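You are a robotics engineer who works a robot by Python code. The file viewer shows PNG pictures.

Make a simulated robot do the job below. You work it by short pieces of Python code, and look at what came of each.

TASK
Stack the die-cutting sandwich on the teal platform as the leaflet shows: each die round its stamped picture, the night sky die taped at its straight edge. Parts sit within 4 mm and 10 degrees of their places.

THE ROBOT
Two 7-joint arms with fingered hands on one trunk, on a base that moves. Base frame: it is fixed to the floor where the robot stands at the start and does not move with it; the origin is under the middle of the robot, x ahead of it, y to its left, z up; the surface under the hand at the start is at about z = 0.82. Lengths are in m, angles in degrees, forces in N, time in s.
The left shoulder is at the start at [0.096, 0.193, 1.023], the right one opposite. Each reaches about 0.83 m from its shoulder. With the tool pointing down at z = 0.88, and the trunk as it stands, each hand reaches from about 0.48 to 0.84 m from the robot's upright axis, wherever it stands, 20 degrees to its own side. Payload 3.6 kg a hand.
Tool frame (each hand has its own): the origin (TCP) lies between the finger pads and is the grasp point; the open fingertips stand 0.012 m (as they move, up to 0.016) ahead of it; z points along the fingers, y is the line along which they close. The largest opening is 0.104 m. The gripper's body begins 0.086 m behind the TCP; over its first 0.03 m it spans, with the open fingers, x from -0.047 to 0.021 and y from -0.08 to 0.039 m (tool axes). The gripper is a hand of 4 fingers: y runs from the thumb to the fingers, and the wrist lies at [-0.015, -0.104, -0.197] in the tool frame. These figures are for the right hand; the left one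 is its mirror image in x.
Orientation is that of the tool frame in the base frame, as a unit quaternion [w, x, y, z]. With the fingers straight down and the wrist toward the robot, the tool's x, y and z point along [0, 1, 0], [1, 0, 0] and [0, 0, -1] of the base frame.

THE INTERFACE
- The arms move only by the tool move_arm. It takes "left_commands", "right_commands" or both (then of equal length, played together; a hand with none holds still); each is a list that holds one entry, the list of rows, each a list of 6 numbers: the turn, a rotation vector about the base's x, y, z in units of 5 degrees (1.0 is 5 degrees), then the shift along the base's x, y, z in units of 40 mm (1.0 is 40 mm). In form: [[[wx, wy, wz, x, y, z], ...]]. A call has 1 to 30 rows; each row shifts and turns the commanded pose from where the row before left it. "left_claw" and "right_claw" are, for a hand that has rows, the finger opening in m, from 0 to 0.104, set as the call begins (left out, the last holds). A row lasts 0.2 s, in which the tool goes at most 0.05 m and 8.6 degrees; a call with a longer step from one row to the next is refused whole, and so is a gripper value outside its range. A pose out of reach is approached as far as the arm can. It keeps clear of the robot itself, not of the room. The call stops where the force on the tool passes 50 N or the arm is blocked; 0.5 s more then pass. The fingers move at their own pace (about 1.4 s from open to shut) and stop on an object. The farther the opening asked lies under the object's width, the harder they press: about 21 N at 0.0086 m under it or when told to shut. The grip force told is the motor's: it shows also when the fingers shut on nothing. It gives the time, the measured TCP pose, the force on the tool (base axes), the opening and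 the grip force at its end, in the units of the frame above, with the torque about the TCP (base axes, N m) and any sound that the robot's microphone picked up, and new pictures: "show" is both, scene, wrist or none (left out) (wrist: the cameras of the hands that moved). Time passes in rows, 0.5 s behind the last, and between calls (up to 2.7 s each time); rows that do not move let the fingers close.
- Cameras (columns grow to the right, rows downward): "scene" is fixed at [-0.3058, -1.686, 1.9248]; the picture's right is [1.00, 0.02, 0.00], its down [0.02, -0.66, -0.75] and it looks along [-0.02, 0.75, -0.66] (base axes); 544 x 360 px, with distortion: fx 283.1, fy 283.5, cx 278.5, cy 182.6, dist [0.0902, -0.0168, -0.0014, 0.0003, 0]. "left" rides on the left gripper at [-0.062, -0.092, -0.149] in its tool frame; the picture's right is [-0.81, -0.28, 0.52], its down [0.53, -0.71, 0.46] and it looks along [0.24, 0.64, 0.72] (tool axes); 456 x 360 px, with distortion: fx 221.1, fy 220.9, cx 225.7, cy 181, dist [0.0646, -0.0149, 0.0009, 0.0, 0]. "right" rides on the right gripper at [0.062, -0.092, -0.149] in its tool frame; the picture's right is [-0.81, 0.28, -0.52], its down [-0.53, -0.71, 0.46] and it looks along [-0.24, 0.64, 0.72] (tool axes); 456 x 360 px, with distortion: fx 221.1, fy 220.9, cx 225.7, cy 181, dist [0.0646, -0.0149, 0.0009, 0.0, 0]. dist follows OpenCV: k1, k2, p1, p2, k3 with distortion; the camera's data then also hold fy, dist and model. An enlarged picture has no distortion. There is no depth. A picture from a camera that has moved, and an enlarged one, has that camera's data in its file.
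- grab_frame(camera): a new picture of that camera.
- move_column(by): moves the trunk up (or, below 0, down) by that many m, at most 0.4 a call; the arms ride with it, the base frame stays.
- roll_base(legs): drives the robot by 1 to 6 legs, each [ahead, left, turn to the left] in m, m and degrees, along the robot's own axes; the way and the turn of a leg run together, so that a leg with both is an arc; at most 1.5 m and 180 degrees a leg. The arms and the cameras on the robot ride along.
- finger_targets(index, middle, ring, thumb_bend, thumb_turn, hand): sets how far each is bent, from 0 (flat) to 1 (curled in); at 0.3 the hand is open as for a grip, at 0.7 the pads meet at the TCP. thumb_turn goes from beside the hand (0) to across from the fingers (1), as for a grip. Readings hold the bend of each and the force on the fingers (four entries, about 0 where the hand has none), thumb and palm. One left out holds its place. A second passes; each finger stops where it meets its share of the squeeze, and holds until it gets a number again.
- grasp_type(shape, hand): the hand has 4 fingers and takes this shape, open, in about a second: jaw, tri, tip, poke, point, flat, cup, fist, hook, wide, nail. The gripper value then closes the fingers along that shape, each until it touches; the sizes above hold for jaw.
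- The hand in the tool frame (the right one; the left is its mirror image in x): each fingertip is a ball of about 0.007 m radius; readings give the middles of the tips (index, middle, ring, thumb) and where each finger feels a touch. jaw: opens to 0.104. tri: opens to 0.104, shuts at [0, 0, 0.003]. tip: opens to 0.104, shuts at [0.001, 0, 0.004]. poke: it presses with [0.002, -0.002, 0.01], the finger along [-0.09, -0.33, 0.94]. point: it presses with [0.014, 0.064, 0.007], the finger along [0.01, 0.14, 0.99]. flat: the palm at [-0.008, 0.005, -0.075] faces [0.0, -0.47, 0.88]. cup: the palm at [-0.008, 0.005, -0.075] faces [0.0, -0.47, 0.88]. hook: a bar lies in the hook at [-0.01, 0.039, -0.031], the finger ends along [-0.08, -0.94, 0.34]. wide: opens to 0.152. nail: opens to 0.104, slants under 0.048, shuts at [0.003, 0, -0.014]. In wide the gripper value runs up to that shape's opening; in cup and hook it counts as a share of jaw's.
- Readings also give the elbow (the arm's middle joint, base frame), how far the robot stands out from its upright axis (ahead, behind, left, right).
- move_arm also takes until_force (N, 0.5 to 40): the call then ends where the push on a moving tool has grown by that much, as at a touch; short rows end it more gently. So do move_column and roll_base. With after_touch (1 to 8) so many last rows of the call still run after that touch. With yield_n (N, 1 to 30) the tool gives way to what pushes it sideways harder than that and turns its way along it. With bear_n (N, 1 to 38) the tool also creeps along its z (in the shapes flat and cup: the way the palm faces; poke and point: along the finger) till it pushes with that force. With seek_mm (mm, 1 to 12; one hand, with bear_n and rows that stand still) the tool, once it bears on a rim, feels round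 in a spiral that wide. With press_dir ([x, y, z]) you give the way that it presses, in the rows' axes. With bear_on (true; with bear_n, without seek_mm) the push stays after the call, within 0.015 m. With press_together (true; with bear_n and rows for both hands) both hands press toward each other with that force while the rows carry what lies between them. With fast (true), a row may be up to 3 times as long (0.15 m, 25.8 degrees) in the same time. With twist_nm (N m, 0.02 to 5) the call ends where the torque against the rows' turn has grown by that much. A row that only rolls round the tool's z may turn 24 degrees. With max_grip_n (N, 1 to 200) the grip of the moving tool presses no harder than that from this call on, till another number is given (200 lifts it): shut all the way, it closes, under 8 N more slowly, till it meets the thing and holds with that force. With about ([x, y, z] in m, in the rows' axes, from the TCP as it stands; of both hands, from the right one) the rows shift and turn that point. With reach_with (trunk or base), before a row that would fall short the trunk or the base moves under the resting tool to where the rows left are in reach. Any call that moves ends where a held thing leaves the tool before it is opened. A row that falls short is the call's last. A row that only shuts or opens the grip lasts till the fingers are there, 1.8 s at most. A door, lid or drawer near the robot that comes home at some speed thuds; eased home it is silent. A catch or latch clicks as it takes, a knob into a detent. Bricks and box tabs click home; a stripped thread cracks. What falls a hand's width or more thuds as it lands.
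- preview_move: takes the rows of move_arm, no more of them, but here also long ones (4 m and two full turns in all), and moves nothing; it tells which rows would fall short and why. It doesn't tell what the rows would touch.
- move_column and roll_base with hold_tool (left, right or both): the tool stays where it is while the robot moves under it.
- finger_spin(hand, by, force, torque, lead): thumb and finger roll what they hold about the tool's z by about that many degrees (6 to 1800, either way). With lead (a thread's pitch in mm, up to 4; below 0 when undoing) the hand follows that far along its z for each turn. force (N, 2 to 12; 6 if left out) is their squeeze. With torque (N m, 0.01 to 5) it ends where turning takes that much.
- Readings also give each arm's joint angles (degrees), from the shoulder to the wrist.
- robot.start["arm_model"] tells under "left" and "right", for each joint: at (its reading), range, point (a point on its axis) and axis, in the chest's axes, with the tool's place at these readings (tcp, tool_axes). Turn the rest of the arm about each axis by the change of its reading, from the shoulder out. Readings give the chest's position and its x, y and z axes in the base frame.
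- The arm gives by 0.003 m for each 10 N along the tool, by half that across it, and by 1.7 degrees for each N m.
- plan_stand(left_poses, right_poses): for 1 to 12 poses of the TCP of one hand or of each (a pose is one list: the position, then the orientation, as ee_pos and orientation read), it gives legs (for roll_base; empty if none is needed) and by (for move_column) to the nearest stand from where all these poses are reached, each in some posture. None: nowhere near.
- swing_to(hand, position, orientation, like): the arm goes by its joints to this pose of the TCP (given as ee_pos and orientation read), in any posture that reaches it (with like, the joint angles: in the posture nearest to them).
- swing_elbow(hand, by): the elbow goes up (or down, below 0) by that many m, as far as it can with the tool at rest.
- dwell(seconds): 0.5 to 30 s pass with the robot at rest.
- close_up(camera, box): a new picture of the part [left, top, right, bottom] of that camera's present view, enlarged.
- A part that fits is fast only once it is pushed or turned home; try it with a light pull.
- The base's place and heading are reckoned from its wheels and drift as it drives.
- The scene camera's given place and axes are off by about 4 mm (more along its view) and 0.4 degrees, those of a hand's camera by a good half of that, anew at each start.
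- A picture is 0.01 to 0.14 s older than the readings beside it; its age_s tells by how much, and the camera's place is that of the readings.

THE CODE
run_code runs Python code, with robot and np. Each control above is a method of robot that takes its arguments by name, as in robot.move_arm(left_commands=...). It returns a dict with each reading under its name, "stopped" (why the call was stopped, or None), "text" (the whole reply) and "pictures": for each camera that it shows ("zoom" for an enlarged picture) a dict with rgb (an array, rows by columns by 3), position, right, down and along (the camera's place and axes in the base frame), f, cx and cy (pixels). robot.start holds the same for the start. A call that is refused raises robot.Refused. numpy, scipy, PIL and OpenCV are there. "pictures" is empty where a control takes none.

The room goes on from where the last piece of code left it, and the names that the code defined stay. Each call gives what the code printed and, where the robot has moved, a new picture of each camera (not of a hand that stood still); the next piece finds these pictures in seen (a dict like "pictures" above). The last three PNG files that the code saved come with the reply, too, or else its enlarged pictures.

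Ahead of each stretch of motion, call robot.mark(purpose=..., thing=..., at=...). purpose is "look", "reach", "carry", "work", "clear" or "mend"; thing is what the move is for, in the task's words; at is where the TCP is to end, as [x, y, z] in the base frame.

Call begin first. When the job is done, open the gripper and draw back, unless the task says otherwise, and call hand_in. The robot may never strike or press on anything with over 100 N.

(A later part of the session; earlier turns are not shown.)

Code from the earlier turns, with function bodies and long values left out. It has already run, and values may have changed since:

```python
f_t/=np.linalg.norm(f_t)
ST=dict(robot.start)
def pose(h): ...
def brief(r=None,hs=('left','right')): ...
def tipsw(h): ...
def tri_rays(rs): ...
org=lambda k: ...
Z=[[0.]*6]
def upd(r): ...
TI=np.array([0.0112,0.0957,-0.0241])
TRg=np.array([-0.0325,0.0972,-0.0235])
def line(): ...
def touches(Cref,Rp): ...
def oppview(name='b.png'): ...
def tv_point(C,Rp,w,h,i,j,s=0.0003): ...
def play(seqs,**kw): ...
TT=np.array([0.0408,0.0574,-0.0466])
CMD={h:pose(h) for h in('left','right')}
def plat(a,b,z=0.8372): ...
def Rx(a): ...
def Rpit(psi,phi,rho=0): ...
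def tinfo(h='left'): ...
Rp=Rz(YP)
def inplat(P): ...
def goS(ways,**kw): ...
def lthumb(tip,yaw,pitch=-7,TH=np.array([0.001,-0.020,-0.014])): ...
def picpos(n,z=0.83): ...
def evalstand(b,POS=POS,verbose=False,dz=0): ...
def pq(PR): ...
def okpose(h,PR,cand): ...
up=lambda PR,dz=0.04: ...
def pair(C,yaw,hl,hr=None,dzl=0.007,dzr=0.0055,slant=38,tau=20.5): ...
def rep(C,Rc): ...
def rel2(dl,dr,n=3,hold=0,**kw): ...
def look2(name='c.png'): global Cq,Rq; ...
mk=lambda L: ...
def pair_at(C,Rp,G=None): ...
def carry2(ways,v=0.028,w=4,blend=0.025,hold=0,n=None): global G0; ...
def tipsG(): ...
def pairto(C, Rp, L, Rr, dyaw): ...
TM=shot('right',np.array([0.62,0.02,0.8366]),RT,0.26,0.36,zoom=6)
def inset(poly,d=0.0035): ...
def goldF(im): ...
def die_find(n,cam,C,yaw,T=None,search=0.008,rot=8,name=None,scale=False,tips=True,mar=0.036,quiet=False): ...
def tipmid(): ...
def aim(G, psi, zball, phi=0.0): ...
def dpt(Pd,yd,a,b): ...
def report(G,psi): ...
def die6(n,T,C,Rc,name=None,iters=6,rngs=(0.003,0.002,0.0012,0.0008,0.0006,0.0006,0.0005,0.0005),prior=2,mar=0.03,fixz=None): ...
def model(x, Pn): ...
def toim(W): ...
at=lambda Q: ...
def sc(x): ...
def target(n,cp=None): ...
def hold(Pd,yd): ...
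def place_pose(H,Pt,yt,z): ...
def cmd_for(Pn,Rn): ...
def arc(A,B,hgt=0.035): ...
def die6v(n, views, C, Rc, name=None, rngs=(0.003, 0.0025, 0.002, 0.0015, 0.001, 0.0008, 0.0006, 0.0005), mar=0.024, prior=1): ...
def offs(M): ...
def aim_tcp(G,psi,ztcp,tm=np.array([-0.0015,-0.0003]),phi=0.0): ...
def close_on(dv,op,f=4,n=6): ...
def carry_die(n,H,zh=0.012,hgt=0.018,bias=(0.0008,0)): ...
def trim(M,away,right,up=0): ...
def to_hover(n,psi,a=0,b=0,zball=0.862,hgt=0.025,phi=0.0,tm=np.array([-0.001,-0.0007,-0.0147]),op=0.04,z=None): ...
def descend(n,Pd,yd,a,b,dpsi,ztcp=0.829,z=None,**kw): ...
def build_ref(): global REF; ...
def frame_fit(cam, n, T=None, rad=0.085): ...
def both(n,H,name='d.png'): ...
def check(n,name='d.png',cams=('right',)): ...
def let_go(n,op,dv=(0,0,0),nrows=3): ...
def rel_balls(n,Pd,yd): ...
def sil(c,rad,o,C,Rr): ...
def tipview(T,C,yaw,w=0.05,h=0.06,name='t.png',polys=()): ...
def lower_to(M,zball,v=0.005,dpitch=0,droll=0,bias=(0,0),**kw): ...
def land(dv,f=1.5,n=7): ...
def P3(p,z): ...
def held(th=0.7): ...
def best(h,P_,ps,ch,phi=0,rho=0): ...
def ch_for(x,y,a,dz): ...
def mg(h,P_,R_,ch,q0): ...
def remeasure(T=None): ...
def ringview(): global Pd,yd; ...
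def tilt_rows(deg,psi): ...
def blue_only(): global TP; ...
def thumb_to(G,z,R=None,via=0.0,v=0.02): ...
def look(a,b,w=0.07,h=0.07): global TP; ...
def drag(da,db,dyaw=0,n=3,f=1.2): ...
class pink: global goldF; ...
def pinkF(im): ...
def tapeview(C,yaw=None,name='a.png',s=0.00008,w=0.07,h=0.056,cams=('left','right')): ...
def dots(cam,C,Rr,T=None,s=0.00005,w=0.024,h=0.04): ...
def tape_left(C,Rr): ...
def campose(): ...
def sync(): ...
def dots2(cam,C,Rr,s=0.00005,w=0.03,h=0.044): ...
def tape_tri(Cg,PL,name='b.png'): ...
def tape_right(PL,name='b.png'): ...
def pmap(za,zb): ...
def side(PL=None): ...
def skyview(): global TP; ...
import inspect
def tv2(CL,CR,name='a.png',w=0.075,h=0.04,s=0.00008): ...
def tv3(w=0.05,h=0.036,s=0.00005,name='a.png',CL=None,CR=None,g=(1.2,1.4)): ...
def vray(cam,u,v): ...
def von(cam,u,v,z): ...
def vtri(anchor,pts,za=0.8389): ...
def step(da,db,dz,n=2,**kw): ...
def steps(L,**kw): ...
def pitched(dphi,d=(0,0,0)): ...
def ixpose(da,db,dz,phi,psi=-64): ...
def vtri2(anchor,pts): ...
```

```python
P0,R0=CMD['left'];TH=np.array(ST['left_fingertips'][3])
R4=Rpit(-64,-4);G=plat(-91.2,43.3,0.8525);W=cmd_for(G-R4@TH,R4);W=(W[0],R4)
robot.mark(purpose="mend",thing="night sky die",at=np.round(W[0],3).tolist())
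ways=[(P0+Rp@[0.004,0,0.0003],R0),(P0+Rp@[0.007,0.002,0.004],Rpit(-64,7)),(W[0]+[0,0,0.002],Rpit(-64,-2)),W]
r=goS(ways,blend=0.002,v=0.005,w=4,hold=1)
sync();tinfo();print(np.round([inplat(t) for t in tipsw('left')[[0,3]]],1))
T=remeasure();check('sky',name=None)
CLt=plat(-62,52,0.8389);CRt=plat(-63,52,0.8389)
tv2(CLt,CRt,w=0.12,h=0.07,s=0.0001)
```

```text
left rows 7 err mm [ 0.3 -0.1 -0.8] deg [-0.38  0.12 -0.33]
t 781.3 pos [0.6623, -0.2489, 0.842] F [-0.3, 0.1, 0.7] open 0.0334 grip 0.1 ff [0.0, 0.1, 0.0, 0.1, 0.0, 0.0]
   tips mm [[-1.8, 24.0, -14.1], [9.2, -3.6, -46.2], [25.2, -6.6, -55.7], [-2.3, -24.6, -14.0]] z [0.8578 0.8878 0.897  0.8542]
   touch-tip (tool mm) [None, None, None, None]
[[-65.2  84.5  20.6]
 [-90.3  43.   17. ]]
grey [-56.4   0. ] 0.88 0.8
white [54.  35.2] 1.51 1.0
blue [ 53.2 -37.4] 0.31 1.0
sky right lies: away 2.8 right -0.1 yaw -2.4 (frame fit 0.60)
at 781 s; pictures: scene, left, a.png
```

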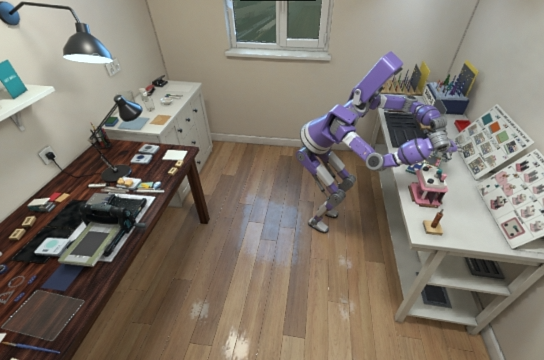

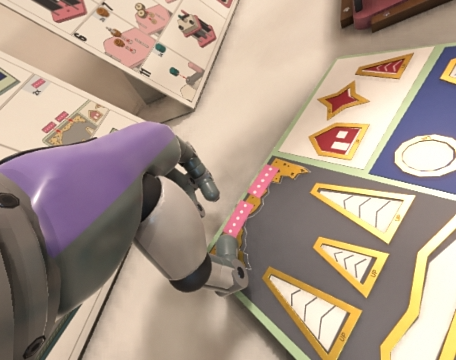

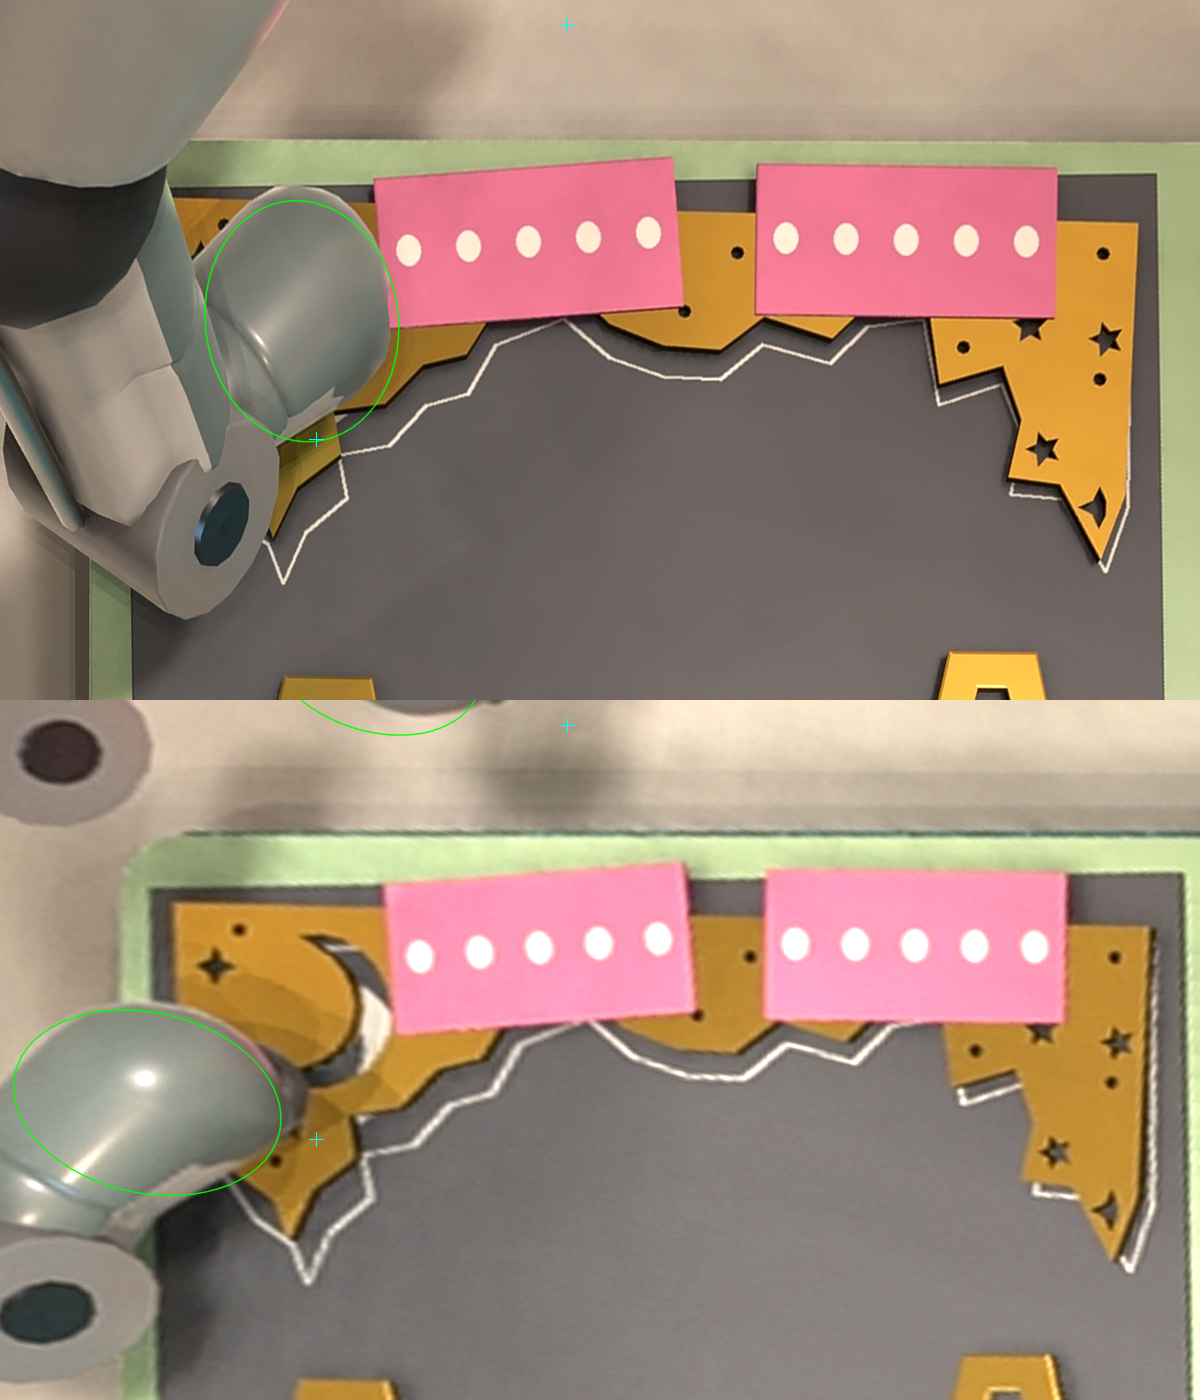

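```python
robot.mark(purpose="mend",thing="night sky die",at=np.round(pose('left')[0]+Rp@[-0.003,0,-0.006],3).tolist())
d=Rp@np.array([0.001,0.0,-0.002])
rows=[[0,0,0]+list(d/0.04)]+[[0,0,0,0,0,-0.001/0.04]]*8
r=upd(robot.move_arm(left_commands=[rows],until_force=1.3));print(r['stopped'])
sync();CMD['left']=(pose('left')[0],CMD['left'][1]);tinfo();check('sky',name=None)
if r['stopped'] and tipsw('left')[3,2]<0.8505:
    drag(0,-3.6,1.5,n=4,f=1.5);sync();check('sky',name=None)
tv2(CLt,CRt,w=0.12,h=0.07,s=0.0001)
```

```text
stopped in row 9 (left hand): the force on the tool changed by as much as was asked; the commanded pose now lies on the row's line, as far along as the tool got
t 783.6 pos [0.663, -0.2502, 0.8331] F [0.6, 0.4, 0.7] open 0.0339 grip 0.1 ff [0.0, 0.1, 0.0, 0.0, 0.4, 0.0]
   tips mm [[-1.8, 24.0, -14.1], [9.2, -3.6, -46.2], [25.2, -6.6, -55.7], [-1.5, -24.7, -15.8]] z [0.8489 0.8789 0.8881 0.8471]
   touch-tip (tool mm) [None, None, None, None]
sky right lies: away 3.1 right -0.2 yaw -2.8 (frame fit 0.57)
t 785.2 pos [0.6623, -0.2466, 0.8341] F [0.7, -0.3, 3.1] open 0.0336 grip 0.0 ff [0.0, 0.0, 0.1, 0.0, 2.9, 0.0]
   tips mm [[-1.8, 24.0, -14.1], [9.2, -3.6, -46.2], [25.2, -6.6, -55.7], [-1.4, -25.0, -15.4]] z [0.8498 0.8799 0.8891 0.8477]
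   touch-tip (tool mm) [None, None, None, [3.1, -2.0, 8.5]]
sky right lies: away 1.6 right -0.2 yaw -2.8 (frame fit 0.63)
at 785 s; pictures: scene, left, a.png
```

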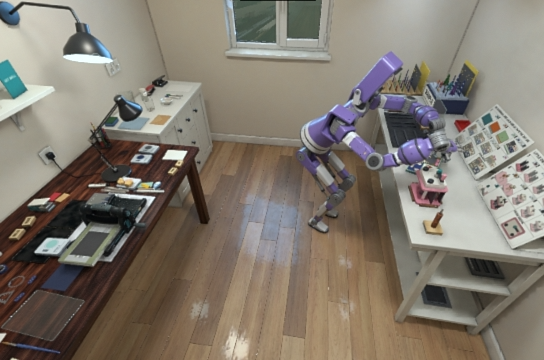

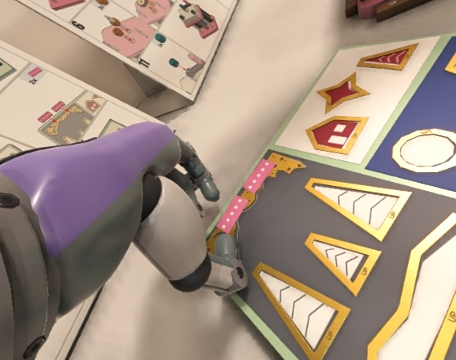

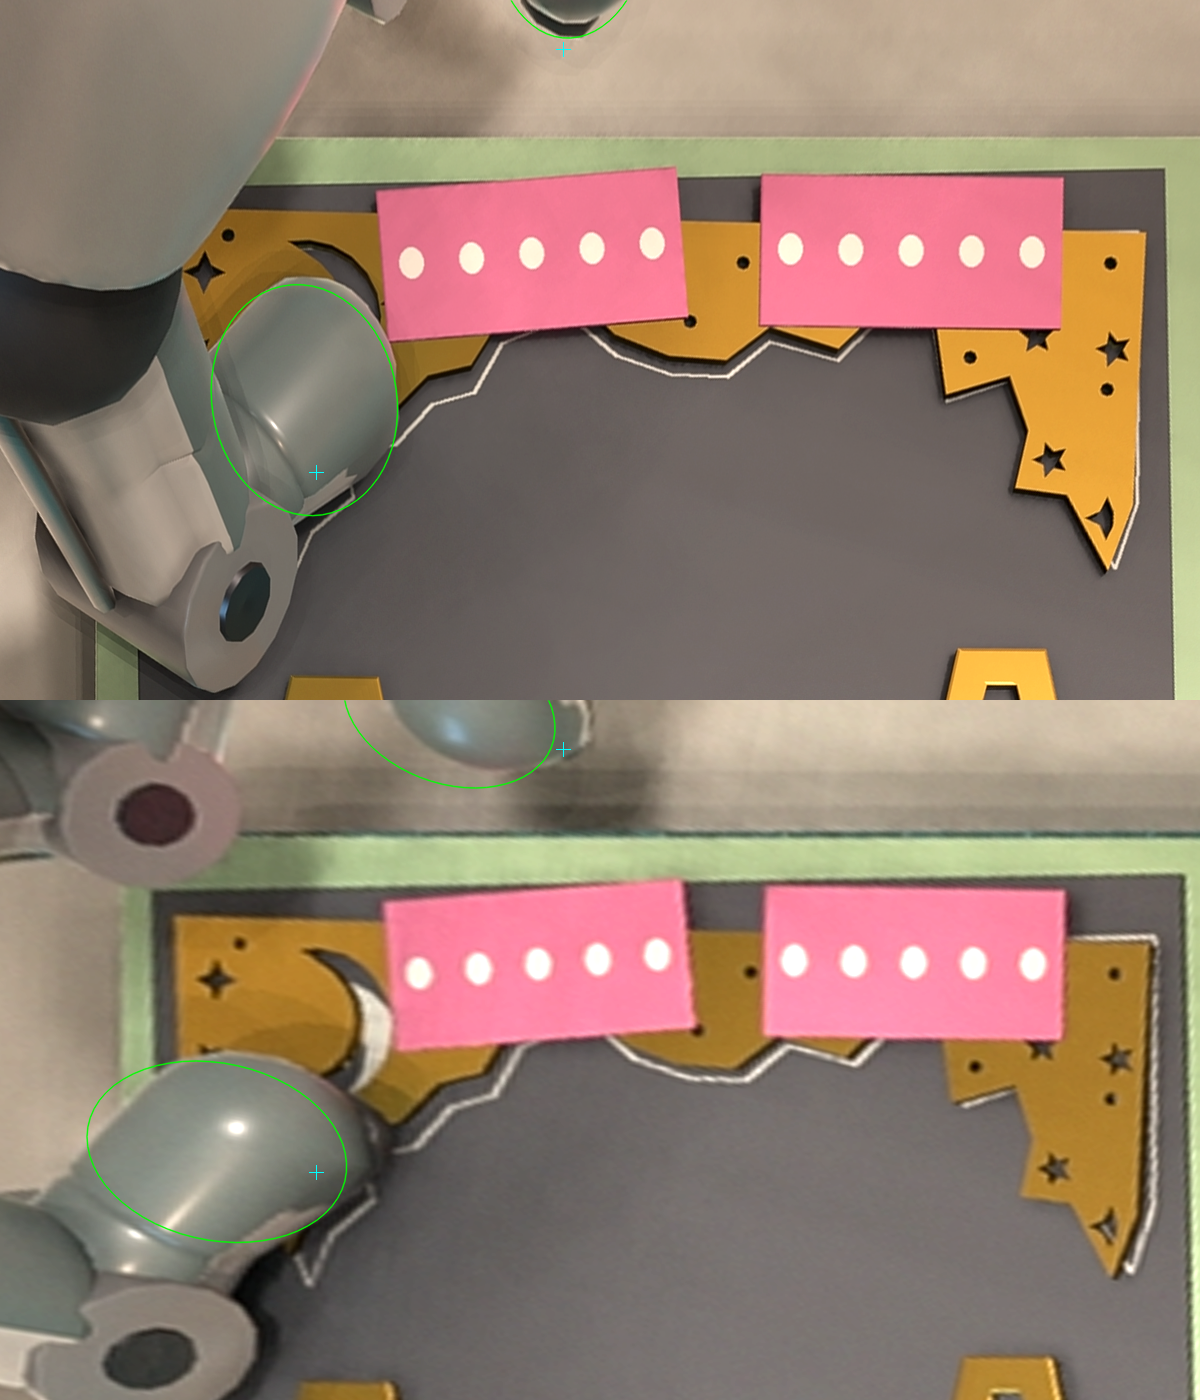

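```python
robot.mark(purpose="mend",thing="night sky die",at=np.round(pose('left')[0]+Rp@[-0.002,0,0],3).tolist())
drag(0,-2.2,4.0,n=4,f=1.5);sync();check('sky',name=None)
tv2(CLt,CRt,w=0.12,h=0.07,s=0.0001)
```

```text
t 787.0 pos [0.6617, -0.2448, 0.8343] F [0.4, -0.1, 0.9] open 0.0343 grip 0.1 ff [0.1, 0.0, 0.0, 0.0, 0.5, 0.0]
   tips mm [[-1.8, 24.0, -14.1], [9.2, -3.6, -46.2], [25.2, -6.6, -55.7], [-2.2, -26.6, -15.2]] z [0.85   0.8801 0.8894 0.8477]
   touch-tip (tool mm) [None, None, None, [4.3, 0.4, 8.7]]
sky right lies: away -0.1 right -0.7 yaw -2.5 (frame fit 0.63)
at 787 s; pictures: scene, left, a.png
```

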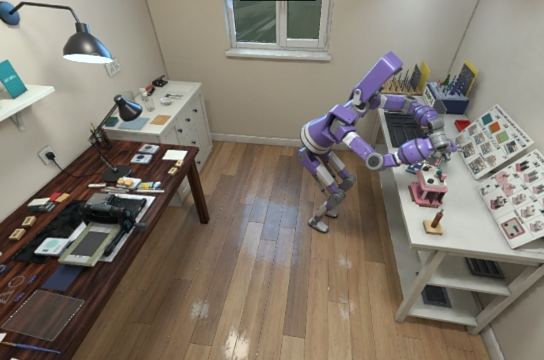

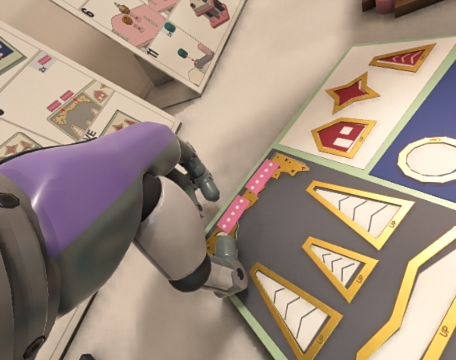

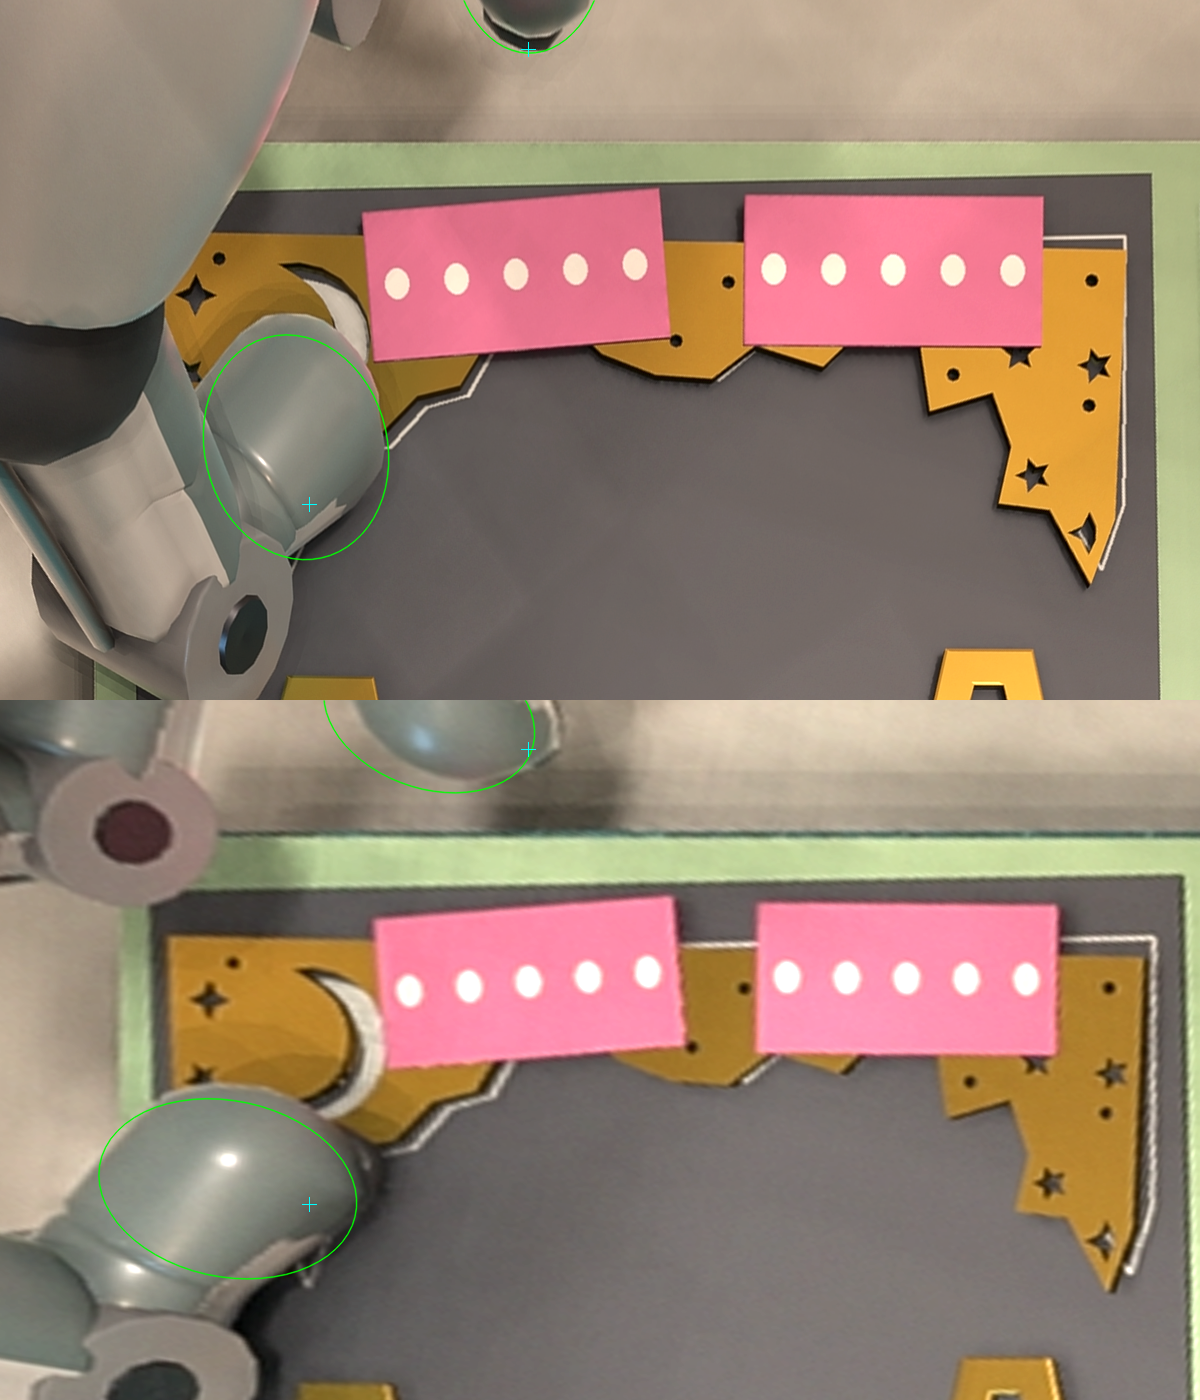

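```python
P0,R0=CMD['left']
d=Rp@np.array([0.0150,-0.0185,0])
robot.mark(purpose="work",thing="left tape",at=np.round(P0+d,3).tolist())
r=goS([(P0+[0,0,0.006],R0),(P0+d+[0,0,0.007],R0),(P0+d+[0,0,0.0035],R0)],blend=0.003,v=0.007,hold=1)
sync();tinfo();check('sky',name=None)
tv2(CLt,CRt,w=0.12,h=0.07,s=0.0001)
```

```text
left rows 7 err mm [-0.8  1.3 -1.9] deg [ 0.14  0.2  -0.29]
t 788.7 pos [0.663, -0.2688, 0.8369] F [0.1, 0.2, 0.7] open 0.0341 grip 0.0 ff [0.1, 0.0, 0.1, 0.1, 0.0, 0.0]
   tips mm [[-1.8, 24.0, -14.1], [9.2, -3.6, -46.2], [25.2, -6.6, -55.7], [-3.2, -25.1, -15.1]] z [0.8526 0.8827 0.8919 0.8503]
   touch-tip (tool mm) [None, None, None, None]
sky right lies: away -0.1 right -0.5 yaw -2.5 (frame fit 0.66)
at 789 s; pictures: scene, left, a.png
```

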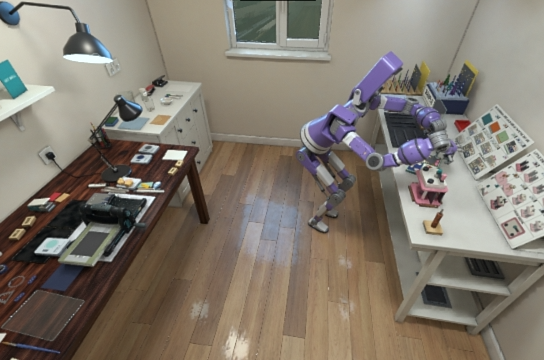

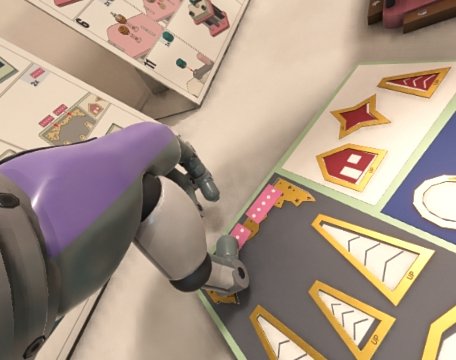

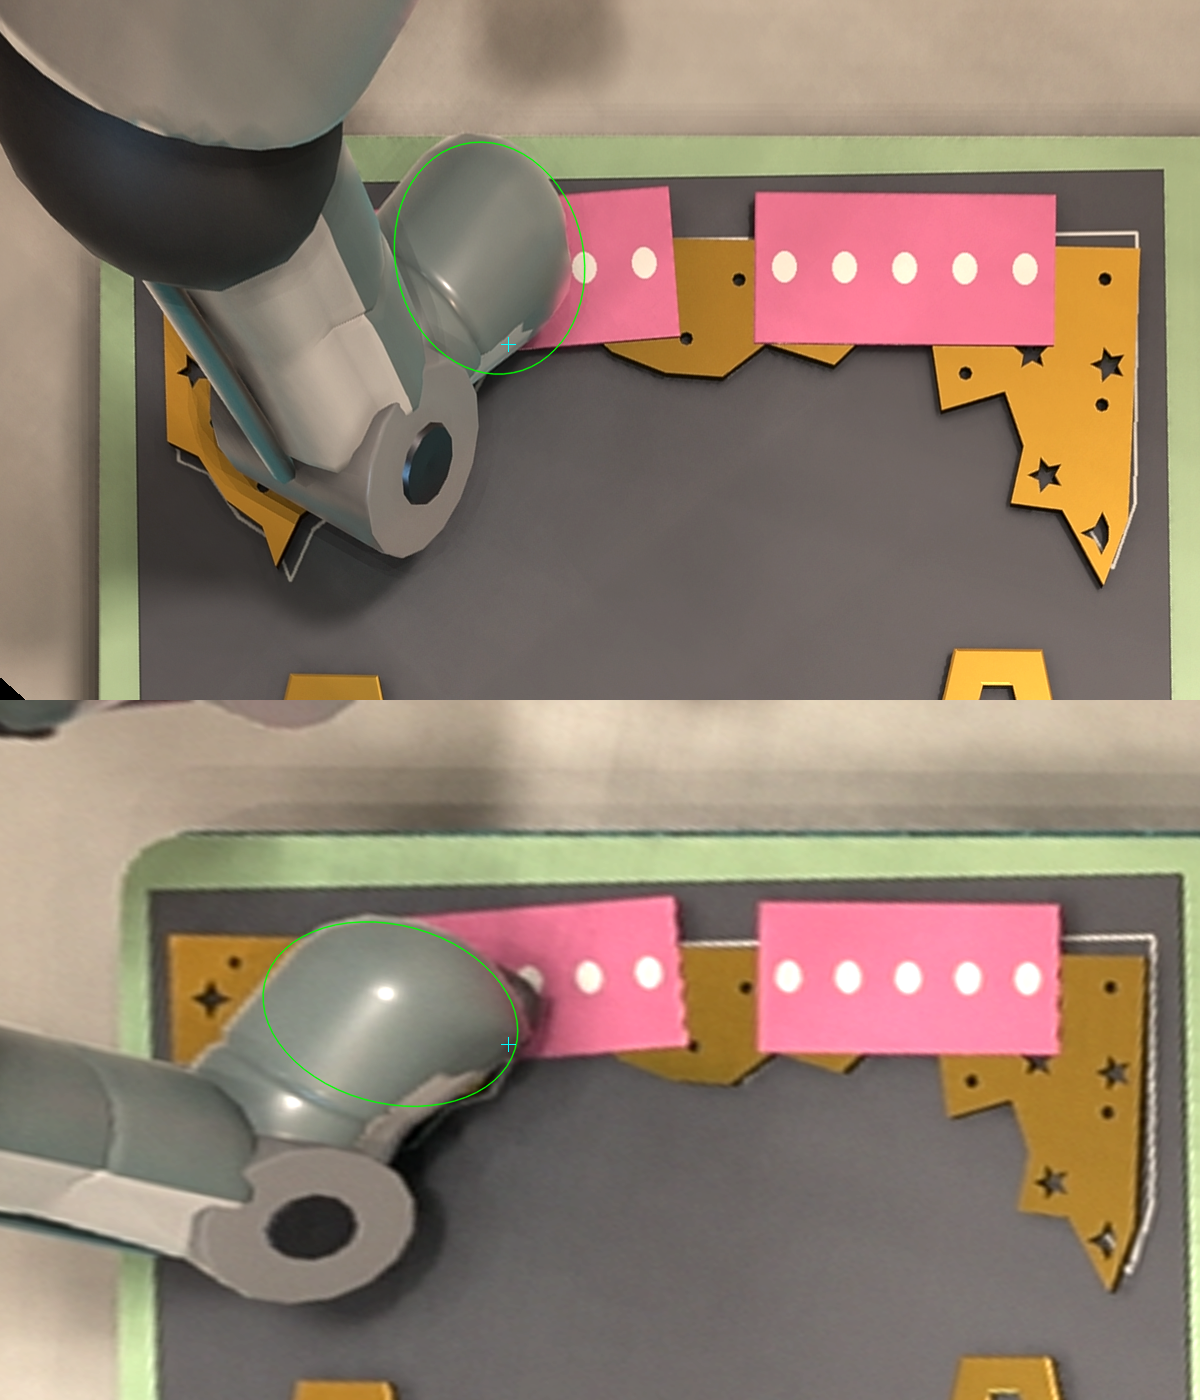

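```python
robot.mark(purpose="work",thing="left tape",at=np.round(pose('left')[0]-[0,0,0.003],3).tolist())
d=Rp@np.array([0.0013,0.0,-0.0008])
rows=[[0,0,0]+list(d/0.04)]+[[0,0,0,0,0,-0.0009/0.04]]*8+[[0.]*6,[0,0,0,0,0,0.004/0.04],[0,0,0,0,0,0.010/0.04]]
r=upd(robot.move_arm(left_commands=[rows],until_force=3.5,after_touch=3));print(r['stopped'])
sync();CMD['left']=(pose('left')[0],CMD['left'][1]);tinfo();check('sky',name=None)
tv2(CLt,CRt,w=0.12,h=0.07,s=0.0001)
```

```text
None
t 792.1 pos [0.6628, -0.269, 0.8464] F [-0.8, 0.5, 0.2] open 0.0341 grip 0.1 ff [0.1, 0.0, 0.0, 0.0, 0.1, 0.0]
   tips mm [[-1.8, 24.0, -14.1], [9.2, -3.6, -46.2], [25.2, -6.6, -55.7], [-3.2, -25.1, -15.1]] z [0.8621 0.8922 0.9015 0.8598]
   touch-tip (tool mm) [None, None, None, None]
sky right lies: away 0.4 right -0.7 yaw -2.0 (frame fit 0.62)
at 792 s; pictures: scene, left, a.png
```

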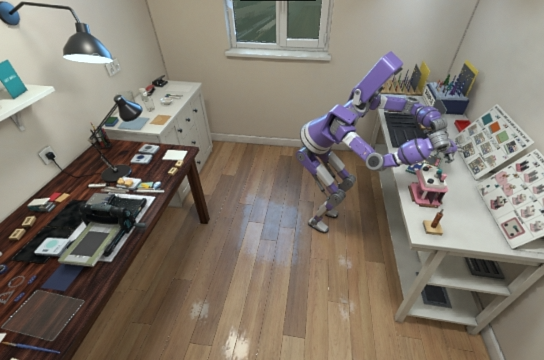

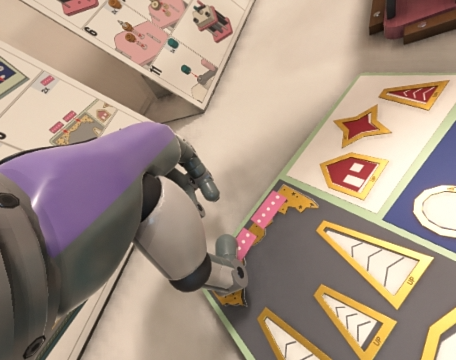

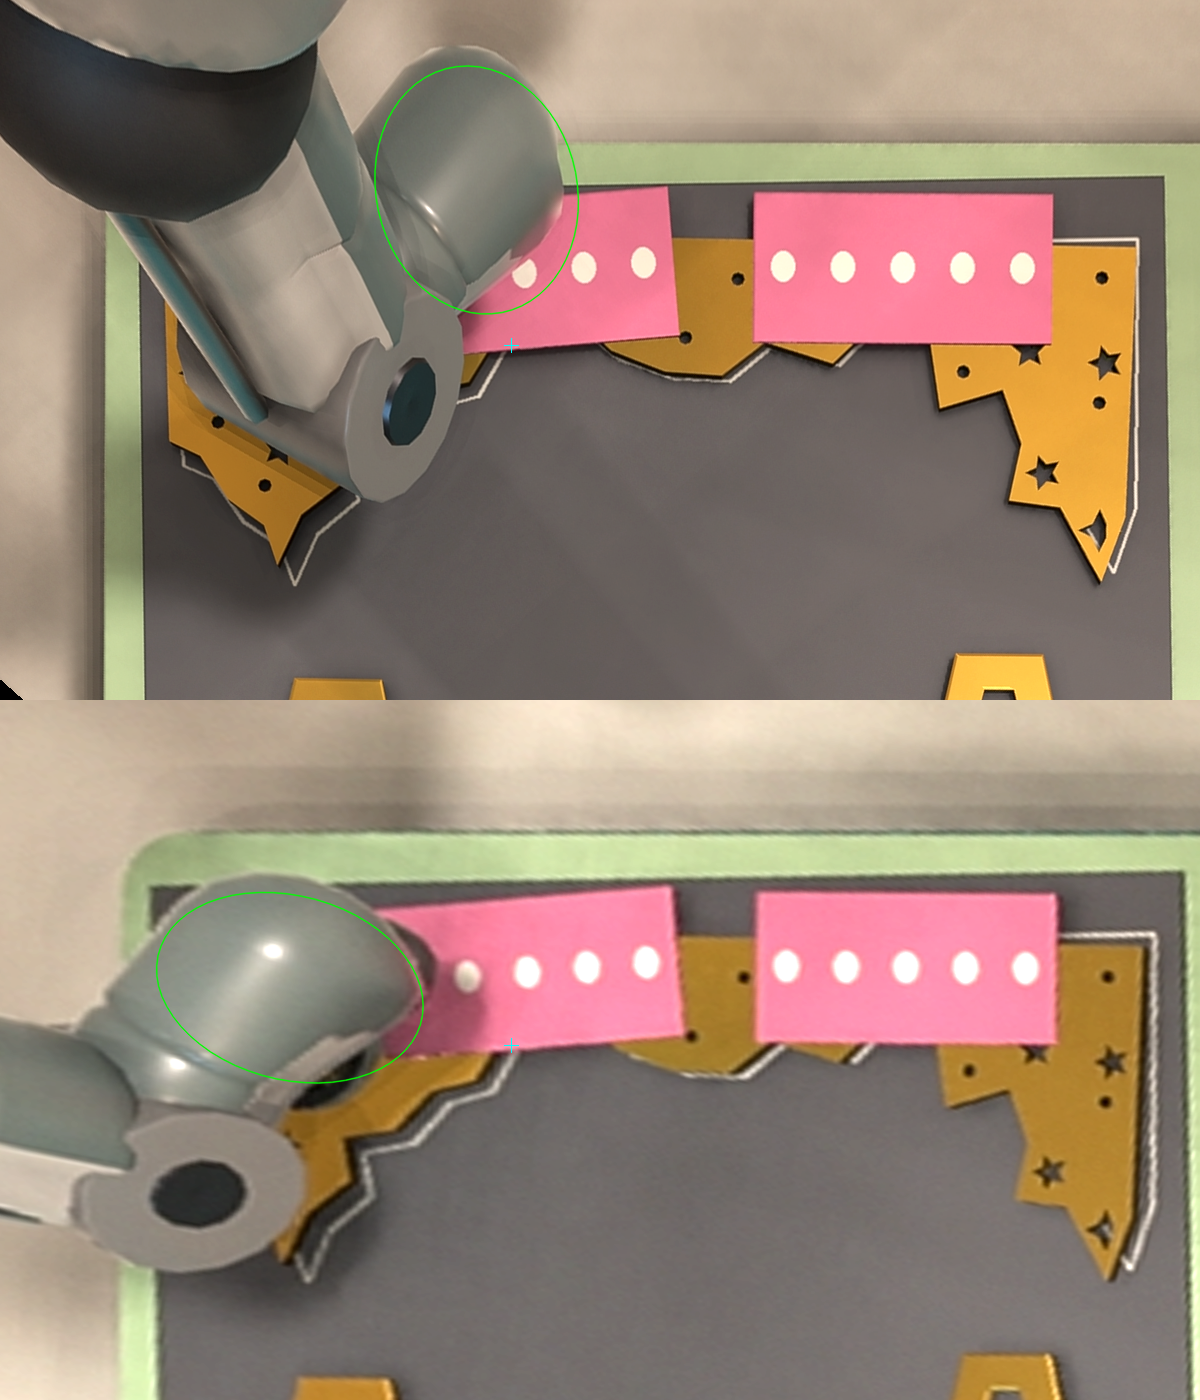

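```python
import linecache
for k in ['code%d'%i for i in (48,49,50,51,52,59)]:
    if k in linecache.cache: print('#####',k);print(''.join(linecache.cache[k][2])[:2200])
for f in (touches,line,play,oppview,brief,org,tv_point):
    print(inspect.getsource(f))
print(TI,TM,TRg,TT,f_t,Z)
```

```text
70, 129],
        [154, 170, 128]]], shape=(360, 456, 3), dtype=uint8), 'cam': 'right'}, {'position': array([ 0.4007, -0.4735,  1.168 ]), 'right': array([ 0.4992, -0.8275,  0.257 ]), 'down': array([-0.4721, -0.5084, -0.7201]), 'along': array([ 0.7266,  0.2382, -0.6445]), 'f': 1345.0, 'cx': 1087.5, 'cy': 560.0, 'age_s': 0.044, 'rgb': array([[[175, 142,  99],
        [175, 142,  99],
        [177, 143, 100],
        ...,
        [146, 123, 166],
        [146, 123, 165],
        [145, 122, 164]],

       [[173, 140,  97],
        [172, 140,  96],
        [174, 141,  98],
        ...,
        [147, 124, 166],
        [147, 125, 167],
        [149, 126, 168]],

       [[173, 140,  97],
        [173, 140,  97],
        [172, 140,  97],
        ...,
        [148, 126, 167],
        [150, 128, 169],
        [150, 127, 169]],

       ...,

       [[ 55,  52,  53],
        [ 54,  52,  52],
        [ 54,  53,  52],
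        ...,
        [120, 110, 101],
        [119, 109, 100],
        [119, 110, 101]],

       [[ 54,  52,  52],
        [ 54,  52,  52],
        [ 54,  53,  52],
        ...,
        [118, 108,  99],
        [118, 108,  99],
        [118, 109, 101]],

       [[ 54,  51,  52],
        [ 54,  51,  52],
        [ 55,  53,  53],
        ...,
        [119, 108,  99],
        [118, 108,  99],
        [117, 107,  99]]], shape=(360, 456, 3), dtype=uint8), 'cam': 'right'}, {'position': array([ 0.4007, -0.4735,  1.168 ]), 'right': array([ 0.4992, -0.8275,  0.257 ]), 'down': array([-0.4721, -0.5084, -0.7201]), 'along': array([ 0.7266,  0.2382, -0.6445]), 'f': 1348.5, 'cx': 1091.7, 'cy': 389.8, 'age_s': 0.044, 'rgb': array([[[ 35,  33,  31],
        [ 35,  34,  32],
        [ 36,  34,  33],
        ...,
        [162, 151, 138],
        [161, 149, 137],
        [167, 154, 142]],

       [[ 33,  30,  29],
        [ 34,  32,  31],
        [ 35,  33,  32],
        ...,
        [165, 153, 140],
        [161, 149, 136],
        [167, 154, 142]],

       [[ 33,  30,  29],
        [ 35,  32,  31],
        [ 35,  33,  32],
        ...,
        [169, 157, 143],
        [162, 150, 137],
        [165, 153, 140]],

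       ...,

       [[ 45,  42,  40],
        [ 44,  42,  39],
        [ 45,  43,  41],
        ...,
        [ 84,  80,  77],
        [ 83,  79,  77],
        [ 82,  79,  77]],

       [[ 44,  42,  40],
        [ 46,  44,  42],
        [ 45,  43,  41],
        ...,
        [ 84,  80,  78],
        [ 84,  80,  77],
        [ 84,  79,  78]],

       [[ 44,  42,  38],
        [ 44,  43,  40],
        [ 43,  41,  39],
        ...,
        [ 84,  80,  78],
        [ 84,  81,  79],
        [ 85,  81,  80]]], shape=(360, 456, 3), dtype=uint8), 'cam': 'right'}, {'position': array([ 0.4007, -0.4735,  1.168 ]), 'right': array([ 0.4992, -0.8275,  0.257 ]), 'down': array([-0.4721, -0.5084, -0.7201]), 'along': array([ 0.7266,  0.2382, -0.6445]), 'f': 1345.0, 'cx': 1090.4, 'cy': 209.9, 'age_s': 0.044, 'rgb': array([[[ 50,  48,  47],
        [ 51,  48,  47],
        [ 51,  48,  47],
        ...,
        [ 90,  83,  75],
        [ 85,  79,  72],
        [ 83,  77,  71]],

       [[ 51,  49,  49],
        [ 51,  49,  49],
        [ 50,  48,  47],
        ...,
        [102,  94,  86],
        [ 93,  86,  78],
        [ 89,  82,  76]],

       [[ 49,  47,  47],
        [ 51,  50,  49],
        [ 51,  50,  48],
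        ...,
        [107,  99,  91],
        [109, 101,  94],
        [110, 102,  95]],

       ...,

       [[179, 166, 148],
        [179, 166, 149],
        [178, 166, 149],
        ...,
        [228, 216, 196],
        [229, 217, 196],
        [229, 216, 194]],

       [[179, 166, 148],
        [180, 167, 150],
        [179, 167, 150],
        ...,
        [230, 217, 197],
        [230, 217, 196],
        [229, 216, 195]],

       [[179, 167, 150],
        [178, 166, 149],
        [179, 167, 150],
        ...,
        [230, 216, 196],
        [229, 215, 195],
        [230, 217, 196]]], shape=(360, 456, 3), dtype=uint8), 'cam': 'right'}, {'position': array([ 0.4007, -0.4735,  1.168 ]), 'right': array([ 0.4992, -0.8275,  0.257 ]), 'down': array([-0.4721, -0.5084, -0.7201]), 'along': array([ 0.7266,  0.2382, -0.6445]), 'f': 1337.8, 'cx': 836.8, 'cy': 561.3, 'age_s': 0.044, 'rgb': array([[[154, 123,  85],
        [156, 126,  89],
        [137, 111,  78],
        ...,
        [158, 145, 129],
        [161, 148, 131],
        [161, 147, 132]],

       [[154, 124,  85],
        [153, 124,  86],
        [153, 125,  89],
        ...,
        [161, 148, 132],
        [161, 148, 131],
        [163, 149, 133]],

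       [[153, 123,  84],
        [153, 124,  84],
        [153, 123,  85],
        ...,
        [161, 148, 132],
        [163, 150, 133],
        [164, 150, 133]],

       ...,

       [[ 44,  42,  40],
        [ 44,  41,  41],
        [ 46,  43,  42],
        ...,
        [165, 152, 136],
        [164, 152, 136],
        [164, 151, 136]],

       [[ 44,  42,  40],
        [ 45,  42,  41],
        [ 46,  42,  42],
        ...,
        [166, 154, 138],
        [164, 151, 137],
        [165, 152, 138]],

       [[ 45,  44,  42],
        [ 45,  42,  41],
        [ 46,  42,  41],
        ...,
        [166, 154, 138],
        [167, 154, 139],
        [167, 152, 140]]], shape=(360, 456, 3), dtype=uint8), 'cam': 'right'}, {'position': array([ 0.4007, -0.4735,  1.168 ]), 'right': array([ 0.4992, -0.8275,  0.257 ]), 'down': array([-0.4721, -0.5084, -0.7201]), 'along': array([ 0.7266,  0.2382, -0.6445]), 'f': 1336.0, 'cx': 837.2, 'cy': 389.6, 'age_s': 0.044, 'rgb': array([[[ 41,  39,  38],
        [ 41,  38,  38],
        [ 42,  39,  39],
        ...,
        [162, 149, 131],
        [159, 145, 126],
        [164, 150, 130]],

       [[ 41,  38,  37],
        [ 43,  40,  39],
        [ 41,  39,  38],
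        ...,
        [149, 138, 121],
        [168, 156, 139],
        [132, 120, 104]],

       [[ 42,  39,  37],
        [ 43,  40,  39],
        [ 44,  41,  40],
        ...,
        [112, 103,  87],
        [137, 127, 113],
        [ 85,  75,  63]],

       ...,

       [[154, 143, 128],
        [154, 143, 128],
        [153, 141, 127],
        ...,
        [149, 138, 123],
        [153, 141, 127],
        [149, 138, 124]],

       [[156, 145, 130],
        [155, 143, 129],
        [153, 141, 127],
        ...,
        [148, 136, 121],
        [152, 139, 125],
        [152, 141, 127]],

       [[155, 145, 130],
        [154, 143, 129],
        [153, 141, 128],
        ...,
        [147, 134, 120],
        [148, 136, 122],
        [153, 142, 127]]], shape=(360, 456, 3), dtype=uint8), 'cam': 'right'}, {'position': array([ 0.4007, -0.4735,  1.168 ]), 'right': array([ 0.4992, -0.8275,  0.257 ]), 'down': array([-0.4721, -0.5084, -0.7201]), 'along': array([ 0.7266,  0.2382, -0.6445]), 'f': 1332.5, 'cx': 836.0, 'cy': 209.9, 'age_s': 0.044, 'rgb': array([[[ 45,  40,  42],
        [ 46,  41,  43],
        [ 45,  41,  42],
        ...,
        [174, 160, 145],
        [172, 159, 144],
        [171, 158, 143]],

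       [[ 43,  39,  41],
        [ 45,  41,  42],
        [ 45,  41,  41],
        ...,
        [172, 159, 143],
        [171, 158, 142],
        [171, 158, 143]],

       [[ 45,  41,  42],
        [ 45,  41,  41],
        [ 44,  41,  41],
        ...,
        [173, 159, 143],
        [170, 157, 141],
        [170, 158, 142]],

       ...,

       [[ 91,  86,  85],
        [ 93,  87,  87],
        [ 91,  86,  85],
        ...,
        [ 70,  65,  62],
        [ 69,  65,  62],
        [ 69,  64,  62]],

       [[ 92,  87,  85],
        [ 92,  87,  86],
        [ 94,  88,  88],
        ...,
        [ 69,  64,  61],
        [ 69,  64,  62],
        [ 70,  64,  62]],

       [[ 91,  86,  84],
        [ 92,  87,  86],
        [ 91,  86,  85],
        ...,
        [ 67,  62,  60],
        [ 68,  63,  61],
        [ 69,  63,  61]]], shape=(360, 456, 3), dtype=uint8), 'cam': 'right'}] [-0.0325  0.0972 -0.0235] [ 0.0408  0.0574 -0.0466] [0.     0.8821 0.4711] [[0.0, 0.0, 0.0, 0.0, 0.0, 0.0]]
at 792 s; pictures: none, as the robot has not moved
```

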